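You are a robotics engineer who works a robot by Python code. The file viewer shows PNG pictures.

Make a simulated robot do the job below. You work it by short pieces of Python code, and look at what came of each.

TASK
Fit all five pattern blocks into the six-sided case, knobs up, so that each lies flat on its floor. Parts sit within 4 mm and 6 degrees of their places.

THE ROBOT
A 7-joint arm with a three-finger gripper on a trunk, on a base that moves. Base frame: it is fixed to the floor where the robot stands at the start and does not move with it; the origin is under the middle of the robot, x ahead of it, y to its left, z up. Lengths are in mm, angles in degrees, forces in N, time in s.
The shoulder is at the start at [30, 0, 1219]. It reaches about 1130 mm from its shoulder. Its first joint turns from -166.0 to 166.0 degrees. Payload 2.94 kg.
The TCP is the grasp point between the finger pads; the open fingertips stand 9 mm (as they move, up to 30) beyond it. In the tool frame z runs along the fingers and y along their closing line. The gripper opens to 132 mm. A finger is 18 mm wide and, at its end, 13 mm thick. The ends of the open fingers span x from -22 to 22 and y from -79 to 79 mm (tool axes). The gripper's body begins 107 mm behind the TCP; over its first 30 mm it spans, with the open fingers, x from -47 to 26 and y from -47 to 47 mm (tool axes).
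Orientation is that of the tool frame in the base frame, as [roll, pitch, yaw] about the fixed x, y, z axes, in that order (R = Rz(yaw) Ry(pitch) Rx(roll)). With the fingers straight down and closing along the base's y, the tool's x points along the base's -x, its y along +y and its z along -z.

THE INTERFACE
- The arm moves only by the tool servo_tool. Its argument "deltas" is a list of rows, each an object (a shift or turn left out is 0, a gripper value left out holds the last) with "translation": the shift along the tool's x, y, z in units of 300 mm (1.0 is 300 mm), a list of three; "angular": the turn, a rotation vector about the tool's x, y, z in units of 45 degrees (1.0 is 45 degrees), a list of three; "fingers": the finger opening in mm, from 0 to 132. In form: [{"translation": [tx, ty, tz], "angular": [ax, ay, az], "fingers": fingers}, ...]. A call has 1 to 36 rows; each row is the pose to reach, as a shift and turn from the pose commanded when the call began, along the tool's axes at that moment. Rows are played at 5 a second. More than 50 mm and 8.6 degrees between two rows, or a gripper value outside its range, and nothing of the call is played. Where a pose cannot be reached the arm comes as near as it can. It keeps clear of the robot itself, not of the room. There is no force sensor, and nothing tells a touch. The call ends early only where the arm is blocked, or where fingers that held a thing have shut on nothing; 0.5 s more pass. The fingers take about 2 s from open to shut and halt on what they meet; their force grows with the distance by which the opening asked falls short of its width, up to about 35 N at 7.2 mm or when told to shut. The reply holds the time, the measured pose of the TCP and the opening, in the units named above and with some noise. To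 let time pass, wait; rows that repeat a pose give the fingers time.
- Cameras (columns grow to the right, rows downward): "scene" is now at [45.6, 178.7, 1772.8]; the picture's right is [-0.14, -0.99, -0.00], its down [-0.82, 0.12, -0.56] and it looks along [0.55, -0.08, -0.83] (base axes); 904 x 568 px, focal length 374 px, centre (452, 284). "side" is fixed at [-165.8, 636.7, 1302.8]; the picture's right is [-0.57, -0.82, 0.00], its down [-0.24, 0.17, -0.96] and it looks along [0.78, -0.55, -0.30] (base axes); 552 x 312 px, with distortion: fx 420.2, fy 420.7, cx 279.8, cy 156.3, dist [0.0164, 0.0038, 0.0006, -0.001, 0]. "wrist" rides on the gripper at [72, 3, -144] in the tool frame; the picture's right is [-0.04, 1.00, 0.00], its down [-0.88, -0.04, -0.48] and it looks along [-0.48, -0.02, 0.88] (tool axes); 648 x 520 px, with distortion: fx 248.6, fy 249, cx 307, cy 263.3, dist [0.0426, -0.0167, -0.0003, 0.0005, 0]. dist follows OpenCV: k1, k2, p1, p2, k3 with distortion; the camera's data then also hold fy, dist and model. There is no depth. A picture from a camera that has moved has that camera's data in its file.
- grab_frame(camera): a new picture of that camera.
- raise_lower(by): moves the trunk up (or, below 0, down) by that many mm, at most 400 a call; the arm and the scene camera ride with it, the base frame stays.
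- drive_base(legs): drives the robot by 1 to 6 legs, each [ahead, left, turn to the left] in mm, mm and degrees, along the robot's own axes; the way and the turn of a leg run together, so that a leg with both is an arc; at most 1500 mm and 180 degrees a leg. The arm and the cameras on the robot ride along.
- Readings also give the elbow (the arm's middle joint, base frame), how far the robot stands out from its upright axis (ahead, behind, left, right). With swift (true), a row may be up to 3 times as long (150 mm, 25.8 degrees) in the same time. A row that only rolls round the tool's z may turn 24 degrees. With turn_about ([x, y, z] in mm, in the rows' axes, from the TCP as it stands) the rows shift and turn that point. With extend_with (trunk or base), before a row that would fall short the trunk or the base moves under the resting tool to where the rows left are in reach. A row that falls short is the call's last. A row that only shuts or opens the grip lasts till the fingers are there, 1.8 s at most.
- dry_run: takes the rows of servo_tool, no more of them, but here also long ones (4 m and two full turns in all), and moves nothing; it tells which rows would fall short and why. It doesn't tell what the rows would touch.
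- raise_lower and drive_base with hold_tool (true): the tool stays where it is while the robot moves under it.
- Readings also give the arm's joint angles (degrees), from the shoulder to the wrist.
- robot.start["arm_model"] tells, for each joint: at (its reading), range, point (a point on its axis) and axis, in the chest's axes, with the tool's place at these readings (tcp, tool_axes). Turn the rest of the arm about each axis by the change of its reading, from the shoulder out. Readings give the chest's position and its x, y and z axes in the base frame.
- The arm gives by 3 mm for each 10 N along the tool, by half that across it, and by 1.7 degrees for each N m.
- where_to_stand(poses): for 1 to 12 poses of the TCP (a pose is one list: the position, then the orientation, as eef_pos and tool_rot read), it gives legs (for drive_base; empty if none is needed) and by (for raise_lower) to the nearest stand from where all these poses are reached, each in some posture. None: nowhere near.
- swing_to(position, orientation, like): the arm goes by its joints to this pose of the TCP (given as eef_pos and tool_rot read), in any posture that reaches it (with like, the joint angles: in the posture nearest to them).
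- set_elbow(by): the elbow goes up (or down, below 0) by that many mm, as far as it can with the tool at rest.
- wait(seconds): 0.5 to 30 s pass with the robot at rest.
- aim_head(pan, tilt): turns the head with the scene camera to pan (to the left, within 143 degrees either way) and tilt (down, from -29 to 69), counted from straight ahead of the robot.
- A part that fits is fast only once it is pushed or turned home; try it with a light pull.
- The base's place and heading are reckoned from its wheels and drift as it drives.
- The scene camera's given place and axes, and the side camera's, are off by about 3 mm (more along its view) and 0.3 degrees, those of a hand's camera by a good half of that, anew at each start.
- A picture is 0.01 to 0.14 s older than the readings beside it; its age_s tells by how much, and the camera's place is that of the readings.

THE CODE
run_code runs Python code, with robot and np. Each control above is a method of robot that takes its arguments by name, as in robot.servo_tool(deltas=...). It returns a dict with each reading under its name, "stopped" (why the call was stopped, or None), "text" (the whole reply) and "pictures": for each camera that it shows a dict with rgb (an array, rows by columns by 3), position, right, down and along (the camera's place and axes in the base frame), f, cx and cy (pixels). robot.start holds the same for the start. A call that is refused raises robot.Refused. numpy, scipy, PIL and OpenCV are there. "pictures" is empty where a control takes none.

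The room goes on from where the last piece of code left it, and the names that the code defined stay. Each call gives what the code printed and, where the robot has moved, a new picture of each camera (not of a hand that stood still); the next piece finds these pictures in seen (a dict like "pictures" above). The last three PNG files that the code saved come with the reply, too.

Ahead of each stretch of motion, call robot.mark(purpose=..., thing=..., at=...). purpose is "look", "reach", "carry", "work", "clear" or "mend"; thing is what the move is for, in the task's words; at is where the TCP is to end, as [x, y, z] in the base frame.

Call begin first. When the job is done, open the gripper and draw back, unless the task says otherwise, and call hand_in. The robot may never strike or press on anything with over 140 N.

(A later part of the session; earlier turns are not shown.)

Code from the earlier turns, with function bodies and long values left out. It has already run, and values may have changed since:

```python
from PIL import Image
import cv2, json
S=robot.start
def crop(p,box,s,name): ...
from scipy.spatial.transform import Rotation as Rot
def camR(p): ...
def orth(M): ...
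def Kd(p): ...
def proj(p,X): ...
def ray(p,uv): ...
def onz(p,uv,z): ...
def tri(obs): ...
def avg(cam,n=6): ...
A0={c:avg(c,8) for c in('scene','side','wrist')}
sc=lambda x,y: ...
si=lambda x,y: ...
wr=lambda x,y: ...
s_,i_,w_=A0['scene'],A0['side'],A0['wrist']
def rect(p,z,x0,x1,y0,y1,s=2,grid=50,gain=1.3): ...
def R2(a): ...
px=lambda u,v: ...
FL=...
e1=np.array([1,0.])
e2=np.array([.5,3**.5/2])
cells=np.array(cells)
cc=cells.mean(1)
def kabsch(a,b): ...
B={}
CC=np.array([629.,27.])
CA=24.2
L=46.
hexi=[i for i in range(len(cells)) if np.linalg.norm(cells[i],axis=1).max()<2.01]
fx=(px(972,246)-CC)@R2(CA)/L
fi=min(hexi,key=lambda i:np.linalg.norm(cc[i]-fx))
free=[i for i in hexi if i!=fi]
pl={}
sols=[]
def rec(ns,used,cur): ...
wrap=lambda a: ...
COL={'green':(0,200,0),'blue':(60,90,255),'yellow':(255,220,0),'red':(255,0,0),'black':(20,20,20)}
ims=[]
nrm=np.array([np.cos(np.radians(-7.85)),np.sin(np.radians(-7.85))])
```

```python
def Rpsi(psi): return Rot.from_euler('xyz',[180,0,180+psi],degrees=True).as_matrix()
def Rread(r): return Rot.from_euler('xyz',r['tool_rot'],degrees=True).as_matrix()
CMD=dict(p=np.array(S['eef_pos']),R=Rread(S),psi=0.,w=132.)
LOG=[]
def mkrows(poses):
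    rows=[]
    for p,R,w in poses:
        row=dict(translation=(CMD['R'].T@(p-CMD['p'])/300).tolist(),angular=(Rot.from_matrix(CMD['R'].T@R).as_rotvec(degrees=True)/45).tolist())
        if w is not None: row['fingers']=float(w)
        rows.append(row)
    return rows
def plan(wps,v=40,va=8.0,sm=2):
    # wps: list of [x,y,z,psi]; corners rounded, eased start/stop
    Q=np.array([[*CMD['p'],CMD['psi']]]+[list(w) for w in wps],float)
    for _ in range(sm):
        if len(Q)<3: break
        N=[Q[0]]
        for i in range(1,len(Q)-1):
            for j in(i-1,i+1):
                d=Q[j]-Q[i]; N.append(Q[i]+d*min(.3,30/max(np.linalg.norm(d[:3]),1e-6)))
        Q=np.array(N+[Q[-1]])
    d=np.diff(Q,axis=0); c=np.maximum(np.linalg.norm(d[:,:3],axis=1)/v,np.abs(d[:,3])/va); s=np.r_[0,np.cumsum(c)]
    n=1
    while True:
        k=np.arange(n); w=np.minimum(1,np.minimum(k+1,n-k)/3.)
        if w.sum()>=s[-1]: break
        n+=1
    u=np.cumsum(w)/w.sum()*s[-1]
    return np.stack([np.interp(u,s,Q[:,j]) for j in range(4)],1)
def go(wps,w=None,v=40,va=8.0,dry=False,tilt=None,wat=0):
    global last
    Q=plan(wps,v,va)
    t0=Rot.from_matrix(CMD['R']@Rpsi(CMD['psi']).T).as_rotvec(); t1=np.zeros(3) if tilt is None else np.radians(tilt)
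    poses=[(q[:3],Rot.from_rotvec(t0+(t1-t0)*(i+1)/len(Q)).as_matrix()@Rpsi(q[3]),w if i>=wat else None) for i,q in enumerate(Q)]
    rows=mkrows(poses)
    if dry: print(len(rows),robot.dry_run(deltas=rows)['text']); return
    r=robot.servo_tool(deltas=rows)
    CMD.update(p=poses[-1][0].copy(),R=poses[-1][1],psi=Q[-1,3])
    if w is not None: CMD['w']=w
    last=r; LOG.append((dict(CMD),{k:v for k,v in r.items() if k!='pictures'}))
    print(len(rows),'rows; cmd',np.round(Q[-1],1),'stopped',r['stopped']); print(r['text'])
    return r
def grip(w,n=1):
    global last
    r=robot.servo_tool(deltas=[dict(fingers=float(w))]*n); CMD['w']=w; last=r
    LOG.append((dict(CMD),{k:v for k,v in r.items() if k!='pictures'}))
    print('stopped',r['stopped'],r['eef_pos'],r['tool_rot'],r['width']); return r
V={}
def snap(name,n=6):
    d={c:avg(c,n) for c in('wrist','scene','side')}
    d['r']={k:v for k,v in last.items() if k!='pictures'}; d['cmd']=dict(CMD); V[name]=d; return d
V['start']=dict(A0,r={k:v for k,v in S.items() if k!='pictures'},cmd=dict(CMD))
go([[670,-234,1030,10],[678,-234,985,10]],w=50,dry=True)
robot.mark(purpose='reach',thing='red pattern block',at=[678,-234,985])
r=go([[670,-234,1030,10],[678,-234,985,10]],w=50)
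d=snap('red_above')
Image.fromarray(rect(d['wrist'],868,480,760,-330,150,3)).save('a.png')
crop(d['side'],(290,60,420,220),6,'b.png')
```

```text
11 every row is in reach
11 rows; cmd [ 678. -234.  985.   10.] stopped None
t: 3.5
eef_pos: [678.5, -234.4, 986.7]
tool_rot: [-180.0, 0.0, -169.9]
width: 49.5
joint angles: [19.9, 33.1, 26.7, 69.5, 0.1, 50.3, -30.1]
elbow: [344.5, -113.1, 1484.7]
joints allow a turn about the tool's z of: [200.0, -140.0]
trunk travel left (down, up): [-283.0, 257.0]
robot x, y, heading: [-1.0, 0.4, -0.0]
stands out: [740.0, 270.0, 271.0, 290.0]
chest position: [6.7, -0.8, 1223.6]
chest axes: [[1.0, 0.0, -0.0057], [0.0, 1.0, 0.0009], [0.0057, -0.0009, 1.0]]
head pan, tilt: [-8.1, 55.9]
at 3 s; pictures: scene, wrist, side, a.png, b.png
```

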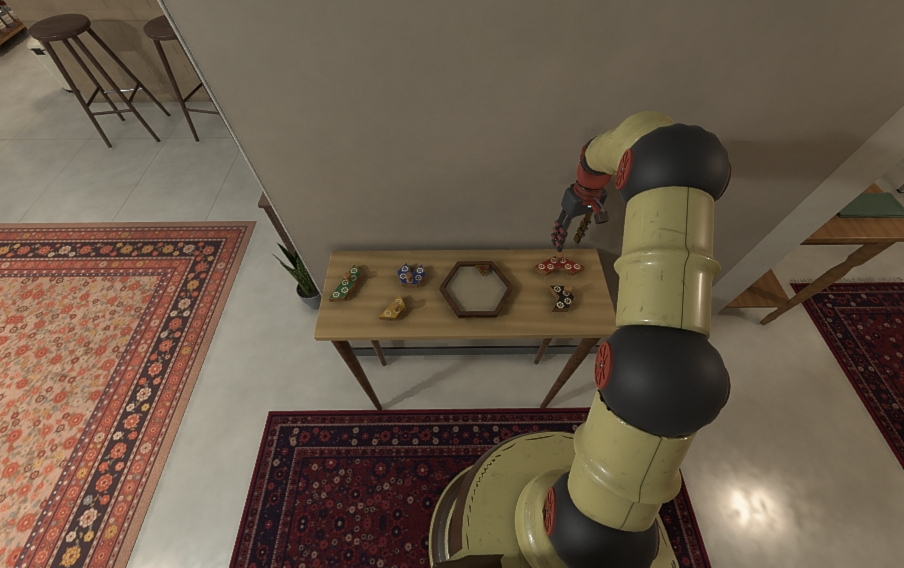

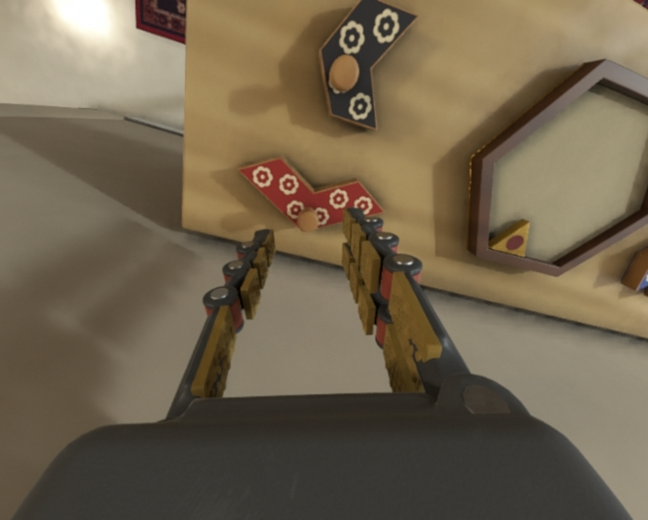

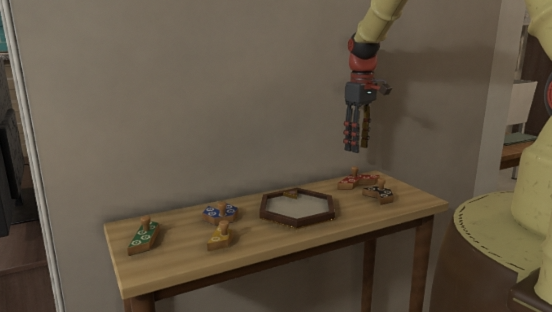

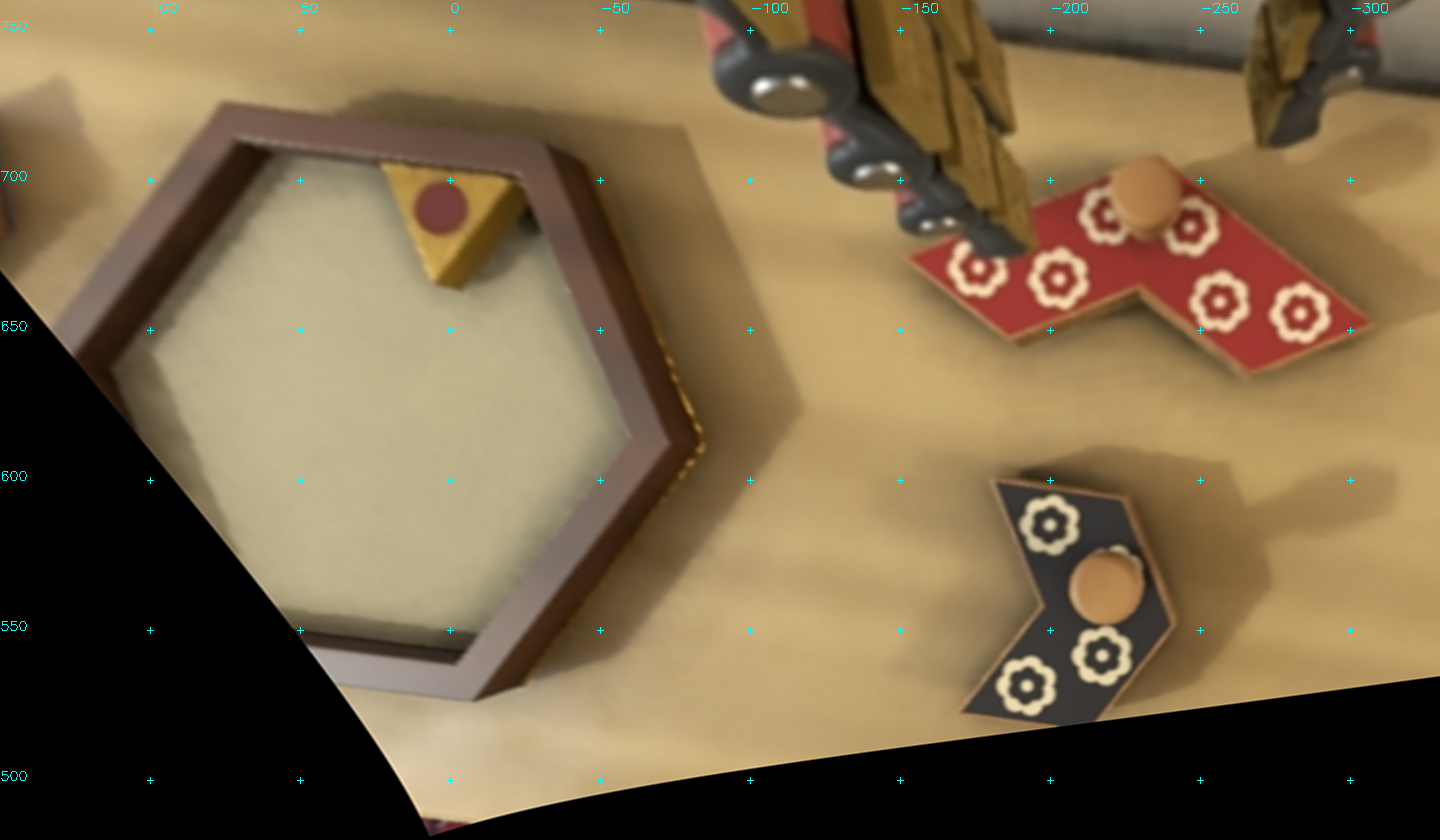

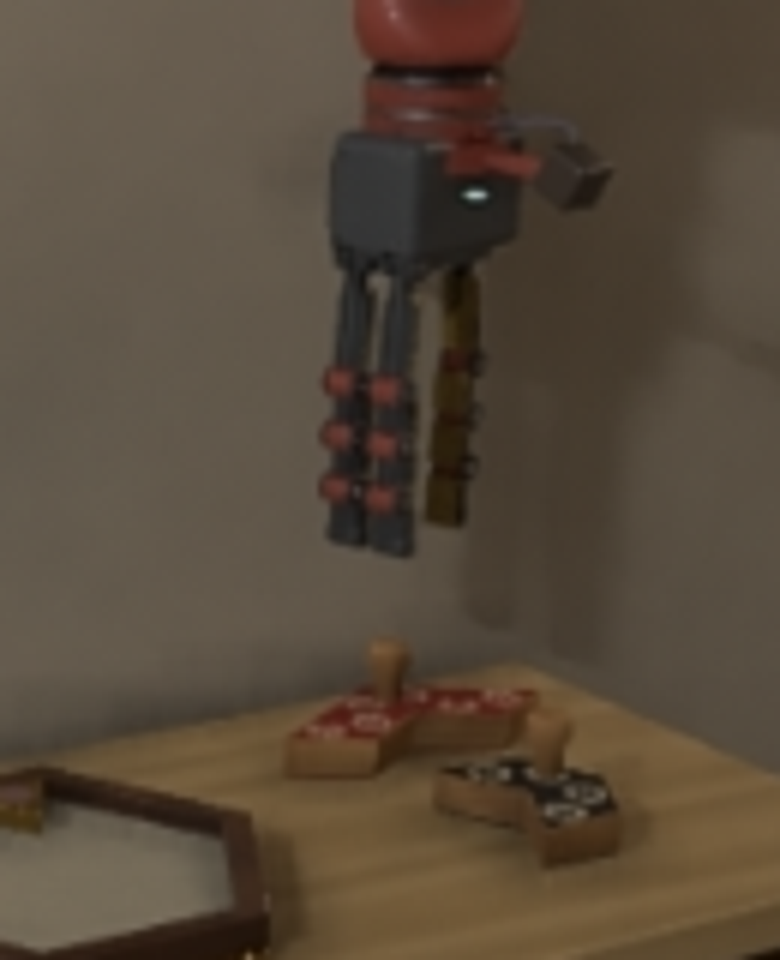

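```python
def patch(p,c,z,h,s):
    g=np.arange(-h*s,h*s+1)/s
    X=np.stack(np.broadcast_arrays(c[0]+g[:,None],c[1]+g[None,:],z),-1)
    uv=proj(p,X).astype(np.float32)
    return cv2.remap(p['rgb'].astype(np.float32),uv[...,0],uv[...,1],cv2.INTER_CUBIC)
def flower(p,c,z,srch=7,s=4):
    dist=np.linalg.norm(np.r_[c,z]-p['position']); sig=max(.6,.8*dist/p['f'])
    g=np.arange(-11*s,11*s+1)/s; rr=np.hypot(g[:,None],g[None,:])
    T=(((rr>5.6)&(rr<9.6))|(rr<2.)).astype(np.float32); T=cv2.GaussianBlur(T,(0,0),sig*s)
    M=(rr<=11).astype(np.float32)
    I=patch(p,c,z,11+srch,s); I=(I[...,1]*.5+I[...,2]*.5)
    m=cv2.matchTemplate(I,T,cv2.TM_CCOEFF_NORMED,mask=M); m=np.nan_to_num(m,nan=0,posinf=0,neginf=0)
    i,j=np.unravel_index(m.argmax(),m.shape)
    if not(0<i<m.shape[0]-1 and 0<j<m.shape[1]-1): return np.array(c),0
    di=.5*(m[i-1,j]-m[i+1,j])/(m[i-1,j]-2*m[i,j]+m[i+1,j]); dj=.5*(m[i,j-1]-m[i,j+1])/(m[i,j-1]-2*m[i,j]+m[i,j+1])
    return np.array(c)+(np.array([i+di,j+dj])/s-srch),float(m[i,j])
def blockfit(p,n,c,a,z,srch=7,thr=.8,verbose=True):
    m=B[n]['T'].mean(1); pr=np.array(c)+m@R2(a).T*L
    res=[flower(p,q,z,srch) for q in pr]
    ok=[i for i,(q,sc_) in enumerate(res) if sc_>thr]
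    if len(ok)<2:
        if verbose: print(n,'few',np.round([x[1] for x in res],2))
        return None
    f=np.array([res[i][0] for i in ok]); a2,s=kabsch(m[ok],f)
    c2=f.mean(0)-R2(a2)@m[ok].mean(0)*s
    e=np.abs(c2+m[ok]@R2(a2).T*s-f).max()
    if verbose: print(n,'c',np.round(c2,2),'a %.2f s %.2f err %.2f'%(a2,s,e),np.round([x[1] for x in res],2))
    return dict(c=c2,a=a2,s=s,ok=ok,uv=proj(p,np.c_[f,np.full(len(f),z)]))
OB={}
for vn in V:
    for cam in('wrist','scene'):
        for n in('red','black'):
            print(vn,cam,end=' '); OB[vn,cam,n]=blockfit(V[vn][cam],n,B[n]['c'],B[n]['a'],868)
for n in('red','black'):
    a,b=OB['start','wrist',n],OB['red_above','wrist',n]
    for i in set(a['ok'])&set(b['ok']):
        print(n,i,tri([(V['start']['wrist'],a['uv'][a['ok'].index(i)]),(V['red_above']['wrist'],b['uv'][b['ok'].index(i)])]))
for vn in V:
    r_=V[vn]['r']; w=V[vn]['wrist']; print(Rread(r_).T@(w['position']-r_['eef_pos']), np.round(camR(w)@Rread(r_),4))
crop(d['wrist'],(230,145,400,290),8,'a.png')
crop(d['side'],(335,125,405,210),14,'b.png')
crop(d['scene'],(530,215,600,285),14,'c.png')
```

```text
start wrist red c [ 672.79 -231.43] a -128.30 s 46.65 err 0.08 [0.89 0.94 0.57 0.68 0.91 0.9 ]
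start wrist black c [ 559.24 -208.32] a -158.04 s 46.41 err 0.05 [0.83 0.63 0.93 0.92]
start scene red few [0.57 0.59 0.6  0.47 0.61 0.62]
start scene black few [0.75 0.62 0.68 0.76]
red_above wrist red c [ 671.08 -230.73] a -128.11 s 46.99 err 0.01 [0.71 0.91 0.76 0.75 0.91 0.92]
red_above wrist black few [0.9  0.23 0.   0.  ]
red_above scene red few [0.7  0.67 0.64 0.31 0.73 0.78]
red_above scene black few [0.66 0.6  0.8  0.74]
red 1 (array([ 666.3388406 , -203.7938719 ,  871.46504899]), [array([0.2, 0. ]), array([-0.5, -0.1])])
red 4 (array([ 658.99774412, -256.70480609,  870.8406145 ]), [array([ 0.2, -0. ]), array([-0.3,  0. ])])
red 5 (array([ 655.23451609, -283.2390545 ,  870.783582  ]), [array([ 0.1, -0.1]), array([-0.3,  0. ])])
Traceback (most recent call last):
  File "code7", line 37, in <module>
    for i in set(a['ok'])&set(b['ok']):
                              ~^^^^^^
TypeError: 'NoneType' object is not subscriptable
at 3 s; pictures: none, as the robot has not moved
```

```python
ZT=872.5
B['red']['c']=np.array([670.,-230.7]); B['black']['c']=np.array([556.,-209])
for vn in V:
    for cam in('wrist','scene'):
        for n in('red','black'):
            print(vn,cam,end=' '); OB[vn,cam,n]=blockfit(V[vn][cam],n,B[n]['c'],B[n]['a'],ZT,srch=9,thr=.8 if cam=='wrist' else .55)
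for vn in V:
    r_=V[vn]['r']; w=V[vn]['wrist']; print(Rread(r_).T@(w['position']-r_['eef_pos']), np.round(camR(w)@Rread(r_),4))
crop(d['wrist'],(230,145,400,290),8,'a.png')
crop(d['side'],(335,125,405,210),14,'b.png')
crop(d['scene'],(530,215,600,285),14,'c.png')
```

```text
start wrist red c [ 669.36 -231.87] a -128.28 s 46.16 err 0.09 [0.89 0.94 0.58 0.68 0.92 0.91]
start wrist black c [ 556.98 -209.02] a -158.09 s 45.93 err 0.05 [0.84 0.63 0.94 0.93]
start scene red c [ 672.86 -232.41] a -128.18 s 46.12 err 0.15 [0.58 0.6  0.61 0.47 0.63 0.63]
start scene black c [ 560.81 -209.5 ] a -158.32 s 45.83 err 0.38 [0.76 0.63 0.7  0.77]
red_above wrist red c [ 669.98 -230.95] a -128.11 s 46.19 err 0.01 [0.73 0.93 0.75 0.77 0.93 0.94]
red_above wrist black c [ 557.51 -208.23] a -158.19 s 46.12 err 0.05 [0.92 0.44 0.91 0.92]
red_above scene red c [ 673.17 -232.51] a -128.06 s 45.87 err 0.20 [0.72 0.68 0.65 0.31 0.74 0.79]
red_above scene black c [ 560.57 -209.5 ] a -158.29 s 45.73 err 0.55 [0.68 0.61 0.81 0.75]
[  74.5029011     2.2        -143.94081328] [[-0.0443  0.9991 -0.0013]
 [-0.8773 -0.0395 -0.4782]
 [-0.4778 -0.0201  0.8783]]
[  72.92647746    3.44222108 -144.8       ] [[-0.0435  0.9991  0.0015]
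 [-0.8774 -0.0376 -0.4782]
 [-0.4777 -0.0221  0.8782]]
at 3 s; pictures: a.png, b.png, c.png
```

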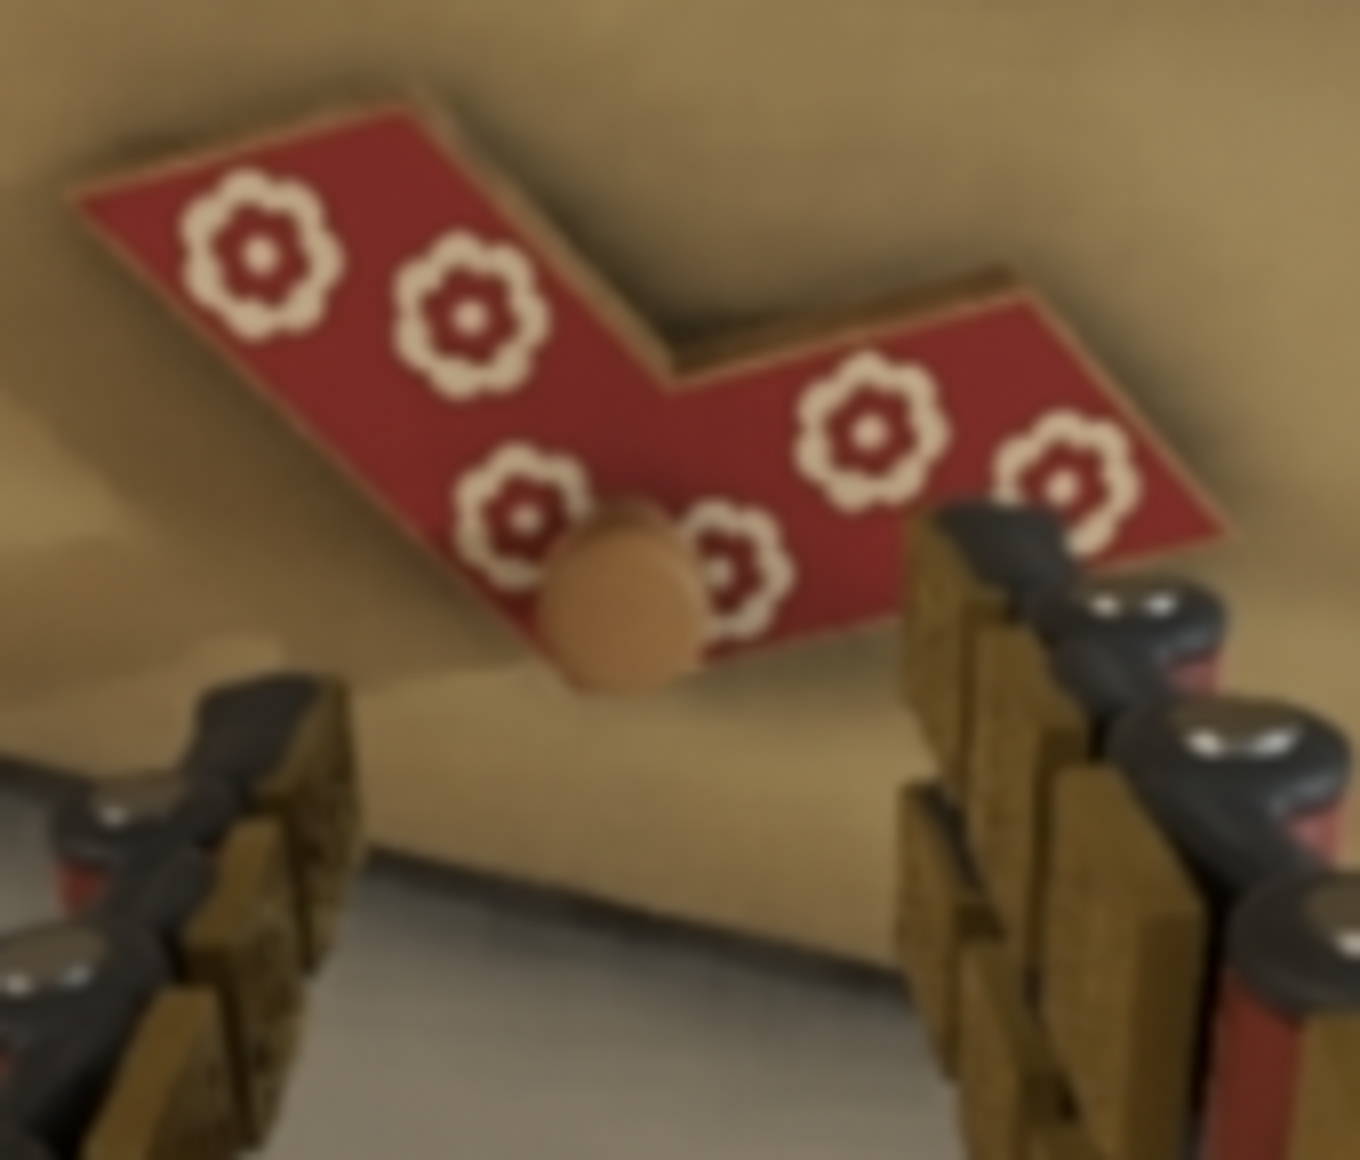

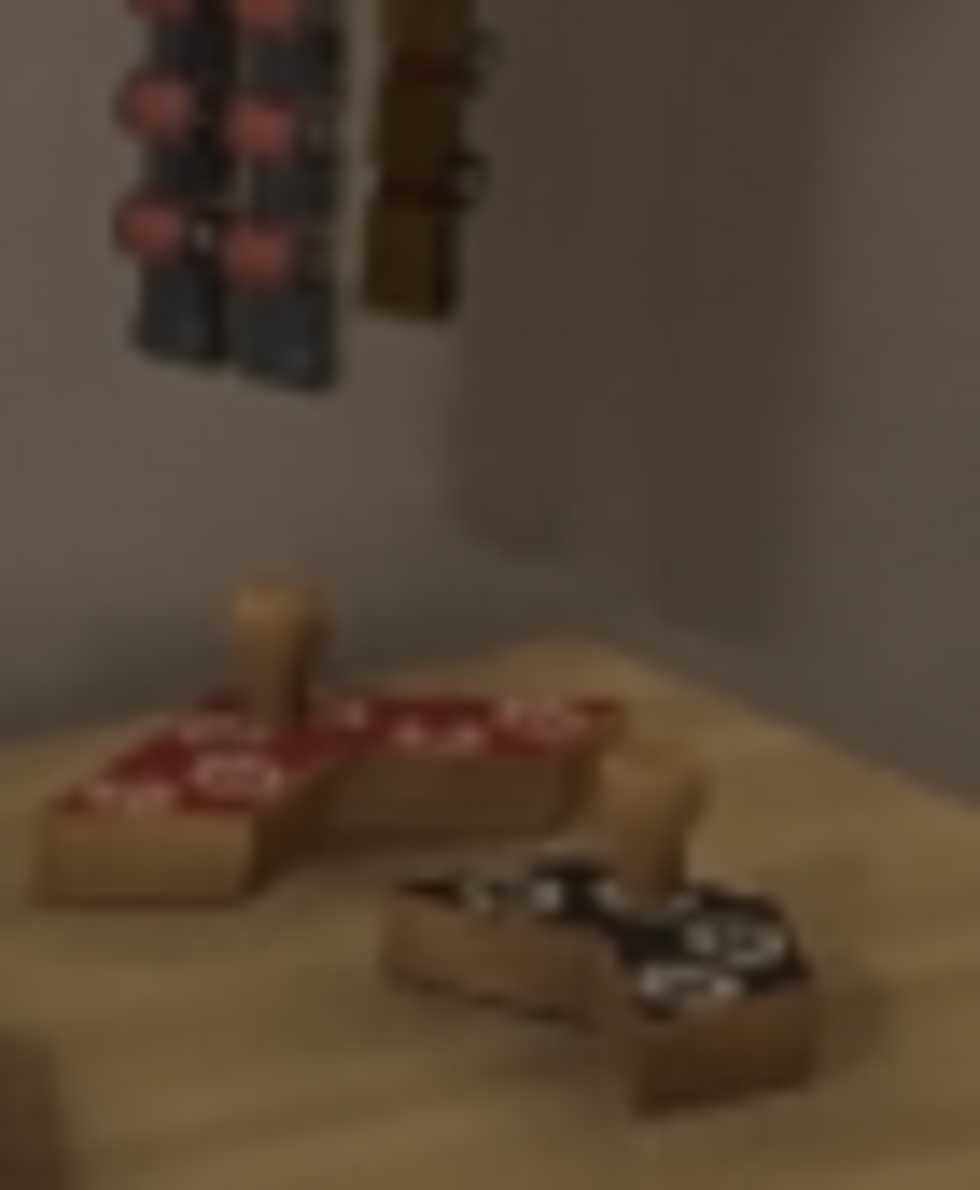

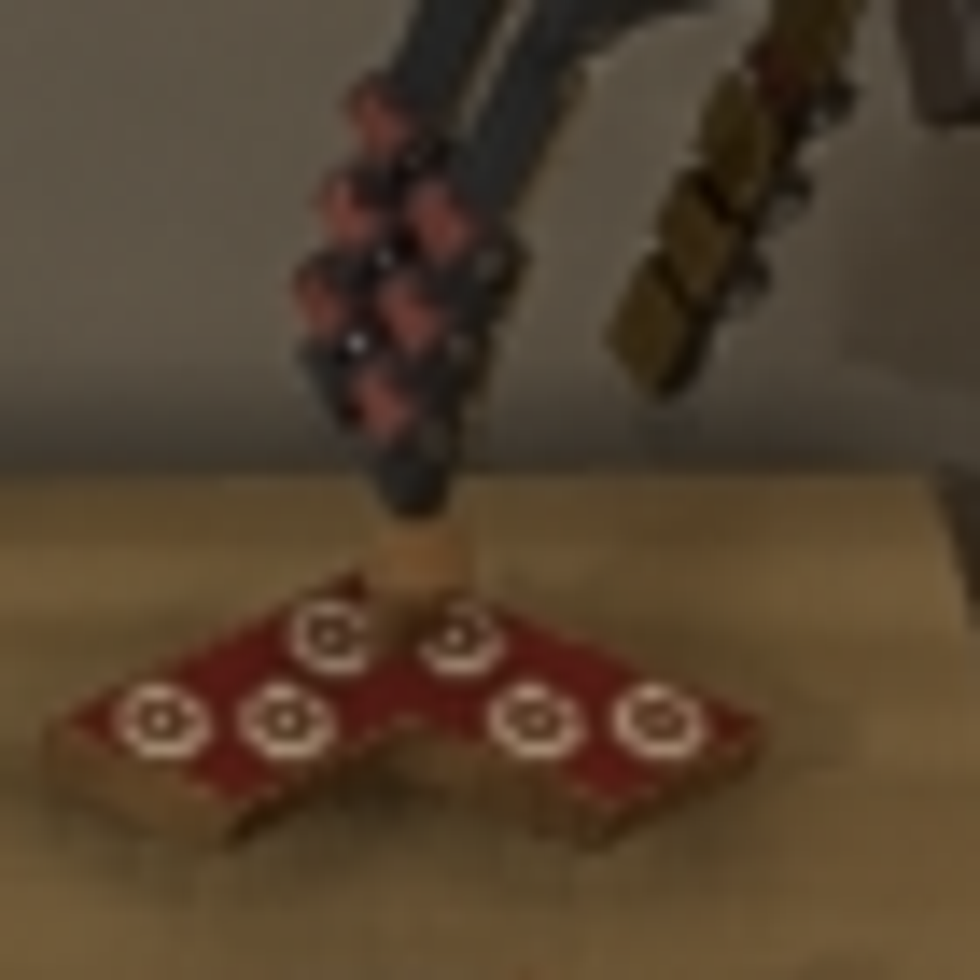

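```python
w=d['wrist']
RCT=orth(np.array([[-0.044,0.9991,0.0],[-0.8774,-0.0386,-0.4782],[-0.4778,-0.0211,0.8782]])); PCT=np.array([72.,3,-144])
def tcp_of(w):
    R=orth(camR(w)).T@RCT; return w['position']-R@PCT,R
def toolcam(w):
    q=dict(w); q['position']=PCT; q['right'],q['down'],q['along']=RCT; return q
tw=toolcam(w)
cw=lambda x,y:np.array([230+x/8-.5,145+y/8-.5]); cs=lambda x,y:np.array([335+x/14-.5,125+y/14-.5]); cn=lambda x,y:np.array([530+x/14-.5,215+y/14-.5])
for nm,uv in [('thumb tip +x',(343,678)),('thumb tip -x',(362,848)),('f1 +x',(910,510)),('f1 -x',(903,660)),('f2 +x',(903,790)),('f2 -x',(895,940))]:
    print(nm,[np.round(onz(tw,cw(*uv),z)[0],1) for z in(20,25,30)])
p,R=tcp_of(w); print(p)
X,e=tri([(w,cw(343,678)),(d['side'],cs(436,322)),(d['scene'],cn(655,392))]); print(X,e,R.T@(X-p))
X,e=tri([(w,cw(362,848)),(d['side'],cs(363,305)),(d['scene'],cn(608,350))]); print(X,e,R.T@(X-p))
print('corner',tri([(w,cw(65,192)),(d['side'],cs(628,703)),(d['scene'],cn(768,722))]))
print('corner',tri([(w,cw(1243,540)),(d['side'],cs(35,812)),(d['scene'],cn(50,722))]))
print('knob top',tri([(w,cw(623,612)),(d['side'],cs(277,597))]), onz(w,cw(623,610),900))
print(tri([(w,cw(623,610)),(w_,wr(295,545))]))
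o=OB['red_above','wrist','red']; m=B['red']['T'].mean(1); print(o['c']+R2(o['a'])@(m[2]+m[3])/2*46)
print(onz(w,proj(w,[760-588/3,150-1106/3,868]),900)); o=OB['red_above','wrist','black']; m=B['black']['T'].mean(1); print(o['c']+m@R2(o['a']).T*46)
```

```text
thumb tip +x [array([ 10.8, -23.9,  20. ]), array([  9. , -24.7,  25. ]), array([  7.1, -25.5,  30. ])]
thumb tip -x [array([ -5.6, -24. ,  20. ]), array([ -7.9, -24.8,  25. ]), array([-10.3, -25.6,  30. ])]
f1 +x [array([23.5, 25.1, 20. ]), array([22. , 25.8, 25. ]), array([20.6, 26.5, 30. ])]
f1 -x [array([10.3, 24.9, 20. ]), array([ 8.5, 25.5, 25. ]), array([ 6.6, 26.2, 30. ])]
f2 +x [array([-2. , 25.2, 20. ]), array([-4.2, 25.9, 25. ]), array([-6.5, 26.5, 30. ])]
f2 -x [array([-17.2,  24.8,  20. ]), array([-20. ,  25.5,  25. ]), array([-22.7,  26.1,  30. ])]
[ 677.53250876 -234.30003749  987.49948818]
[ 674.59393319 -262.61051636  960.11364351] [array([-3. ,  0.4]), array([-0.7, -0.8]), array([-0.3,  1.3])] [  7.86890401 -27.31299207  27.4259684 ]
[ 690.70022566 -258.72203264  959.29283679] [array([-1.4, -0.9]), array([-0.4, -0.3]), array([-0.2,  0.3])] [ -8.670237   -26.31598296  28.24418221]
corner (array([ 652.32023351, -307.38067952,  870.78641867]), [array([-0.4,  1.4]), array([-0.5, -0.5]), array([0.3, 1.1])])
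corner (array([ 673.79688459, -153.45752316,  872.71462775]), [array([-1.4, -0. ]), array([-0.4, -0.7]), array([-0.3,  0.8])])
knob top (array([ 685.07545793, -233.3303387 ,  898.86691119]), [array([-0.1, -0.2]), array([-0.1, -0. ])]) [[ 684.59726322 -233.30170438  900.        ]]
(array([ 684.72686621, -233.83705012,  899.77901291]), [array([-0.6, -0. ]), array([ 0.3, -0. ])])
[ 685.15855684 -233.11400459]
[[ 569.11271351 -221.71891208  900.        ]]
[[ 585.43734837 -200.6286082 ]
 [ 569.01887626 -221.5036437 ]
 [ 542.73132916 -217.72234751]
 [ 532.86225417 -193.06601583]]
at 3 s; pictures: none, as the robot has not moved
```

```python
robot.mark(purpose='reach',thing='red pattern block',at=[686,-233,903])
r=go([[686,-233.2,945,10],[686,-233.2,903,10]],w=38,v=22)
d=snap('red_pre'); w=d['wrist']; p,R=tcp_of(w); print(p,Rot.from_matrix(R).as_euler('xyz',degrees=True))
o=blockfit(w,'red',[670,-231],-128.1,ZT)
m=B['red']['T'].mean(1); k=o['c']+R2(o['a'])@(m[2]+m[3])/2*46; print(k,R.T@(np.r_[k,900]-p))
crop(w,(190,130,440,330),5,'a.png'); crop(d['side'],(325,130,405,210),12,'b.png')
```

```text
6 rows; cmd [ 686.  -233.2  903.    10. ] stopped None
t: 5.2
eef_pos: [686.6, -233.3, 902.5]
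tool_rot: [179.9, 0.0, -169.9]
width: 37.5
joint angles: [19.7, 40.2, 28.5, 66.2, 0.1, 44.6, -29.8]
elbow: [376.2, -125.4, 1432.4]
joints allow a turn about the tool's z of: [200.0, -140.0]
trunk travel left (down, up): [-283.0, 257.0]
robot x, y, heading: [-1.0, 0.4, -0.0]
stands out: [749.0, 270.0, 271.0, 290.0]
chest position: [6.9, -0.8, 1223.6]
chest axes: [[1.0, 0.0, -0.0059], [0.0, 1.0, 0.0009], [0.0059, -0.0009, 1.0]]
head pan, tilt: [-8.1, 55.9]
[ 685.45767575 -233.02049631  903.69482087] [ 1.79897114e+02 -1.92655076e-05 -1.69858218e+02]
red c [ 670.76 -230.28] a -128.15 s 46.26 err 0.00 [0.77 0.35 0.43 0.51 0.91 0.91]
[ 685.93807523 -232.45409152] [-0.57262967  0.46632824  3.69566402]
at 5 s; pictures: scene, wrist, side, a.png, b.png
```

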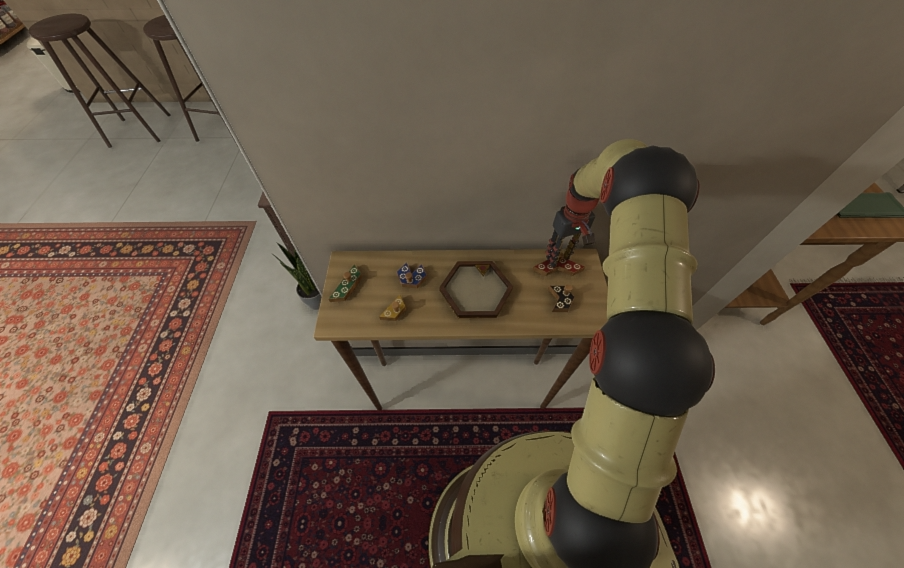

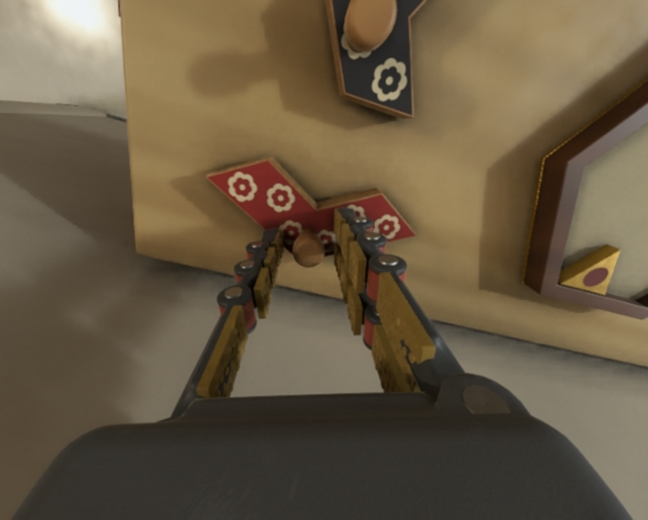

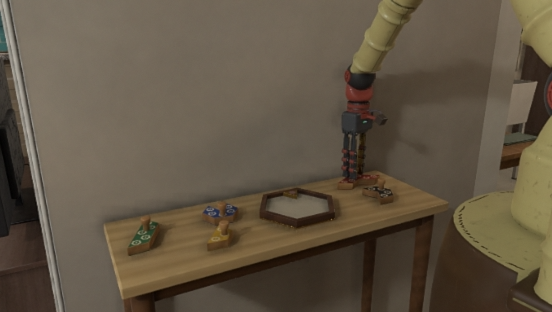

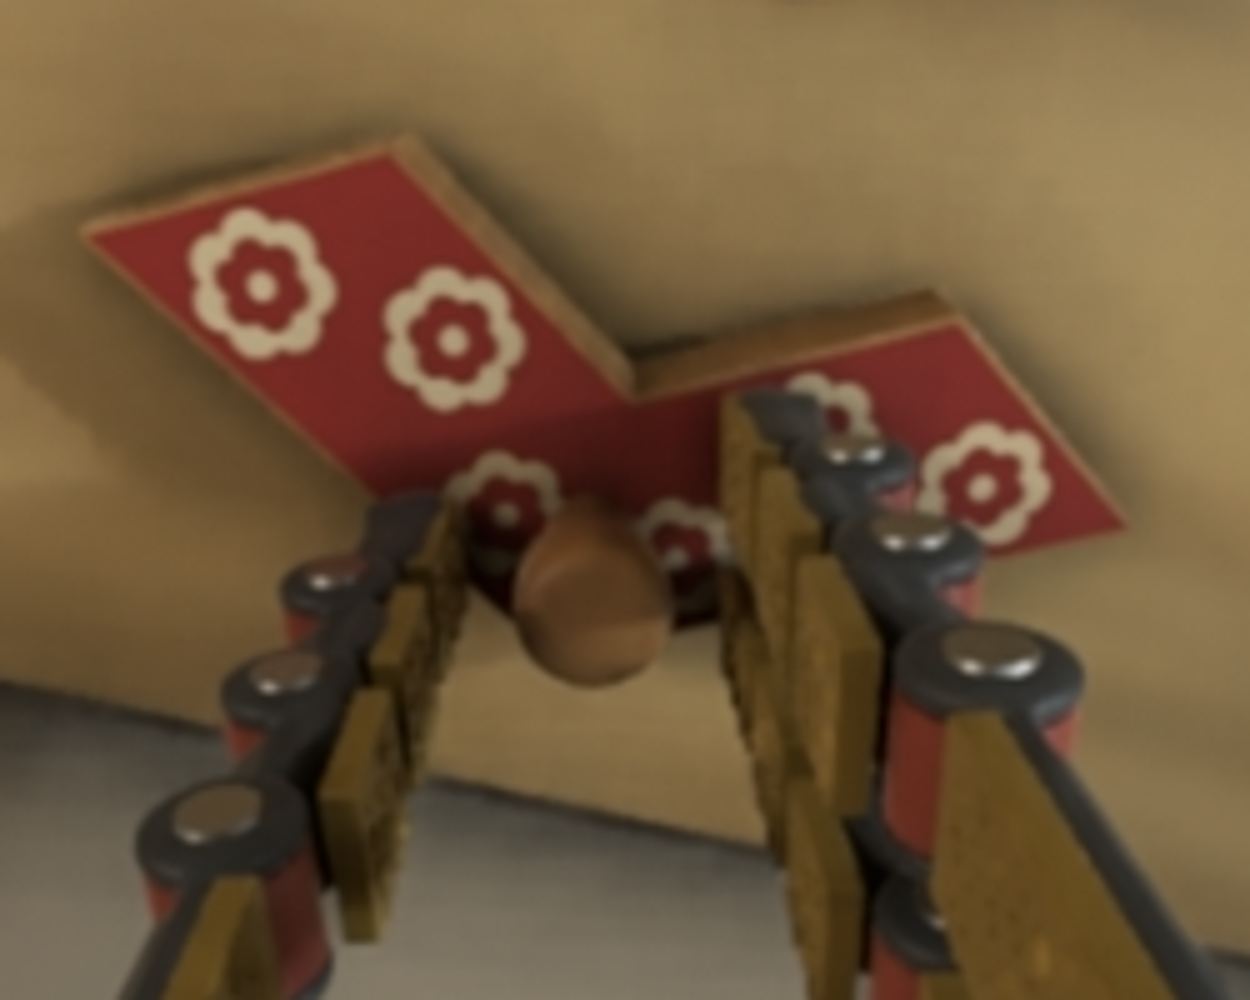

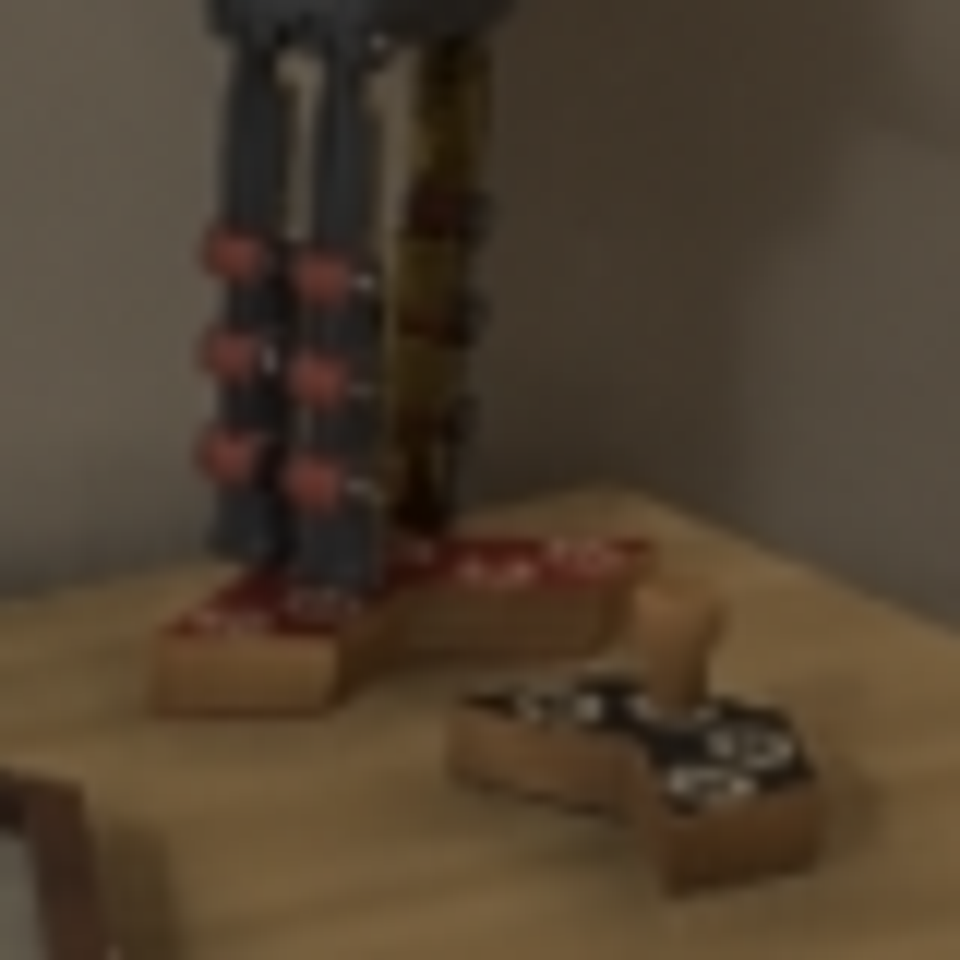

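```python
r=grip(12)
d=snap('red_grip'); w=d['wrist']; p,R=tcp_of(w); print(p,Rot.from_matrix(R).as_euler('xyz',degrees=True))
o=blockfit(w,'red',[670,-231],-128.1,ZT,thr=.75)
crop(w,(190,130,440,330),5,'a.png'); crop(V['red_above']['wrist'],(455,45,648,290),5,'b.png'); crop(V['red_pre']['wrist'],(510,70,648,330),5,'c.png')
```

```text
stopped None [687.0, -232.8, 901.9] [179.9, 0.0, -169.9] 19.2
[ 685.21958117 -232.3558449   903.69565426] [ 1.79779184e+02 -7.47837190e-02 -1.69853403e+02]
red c [ 670.3  -229.24] a -127.86 s 46.32 err 0.04 [0.91 0.72 0.   0.53 0.92 0.91]
at 8 s; pictures: scene, wrist, side, a.png, b.png, c.png
```

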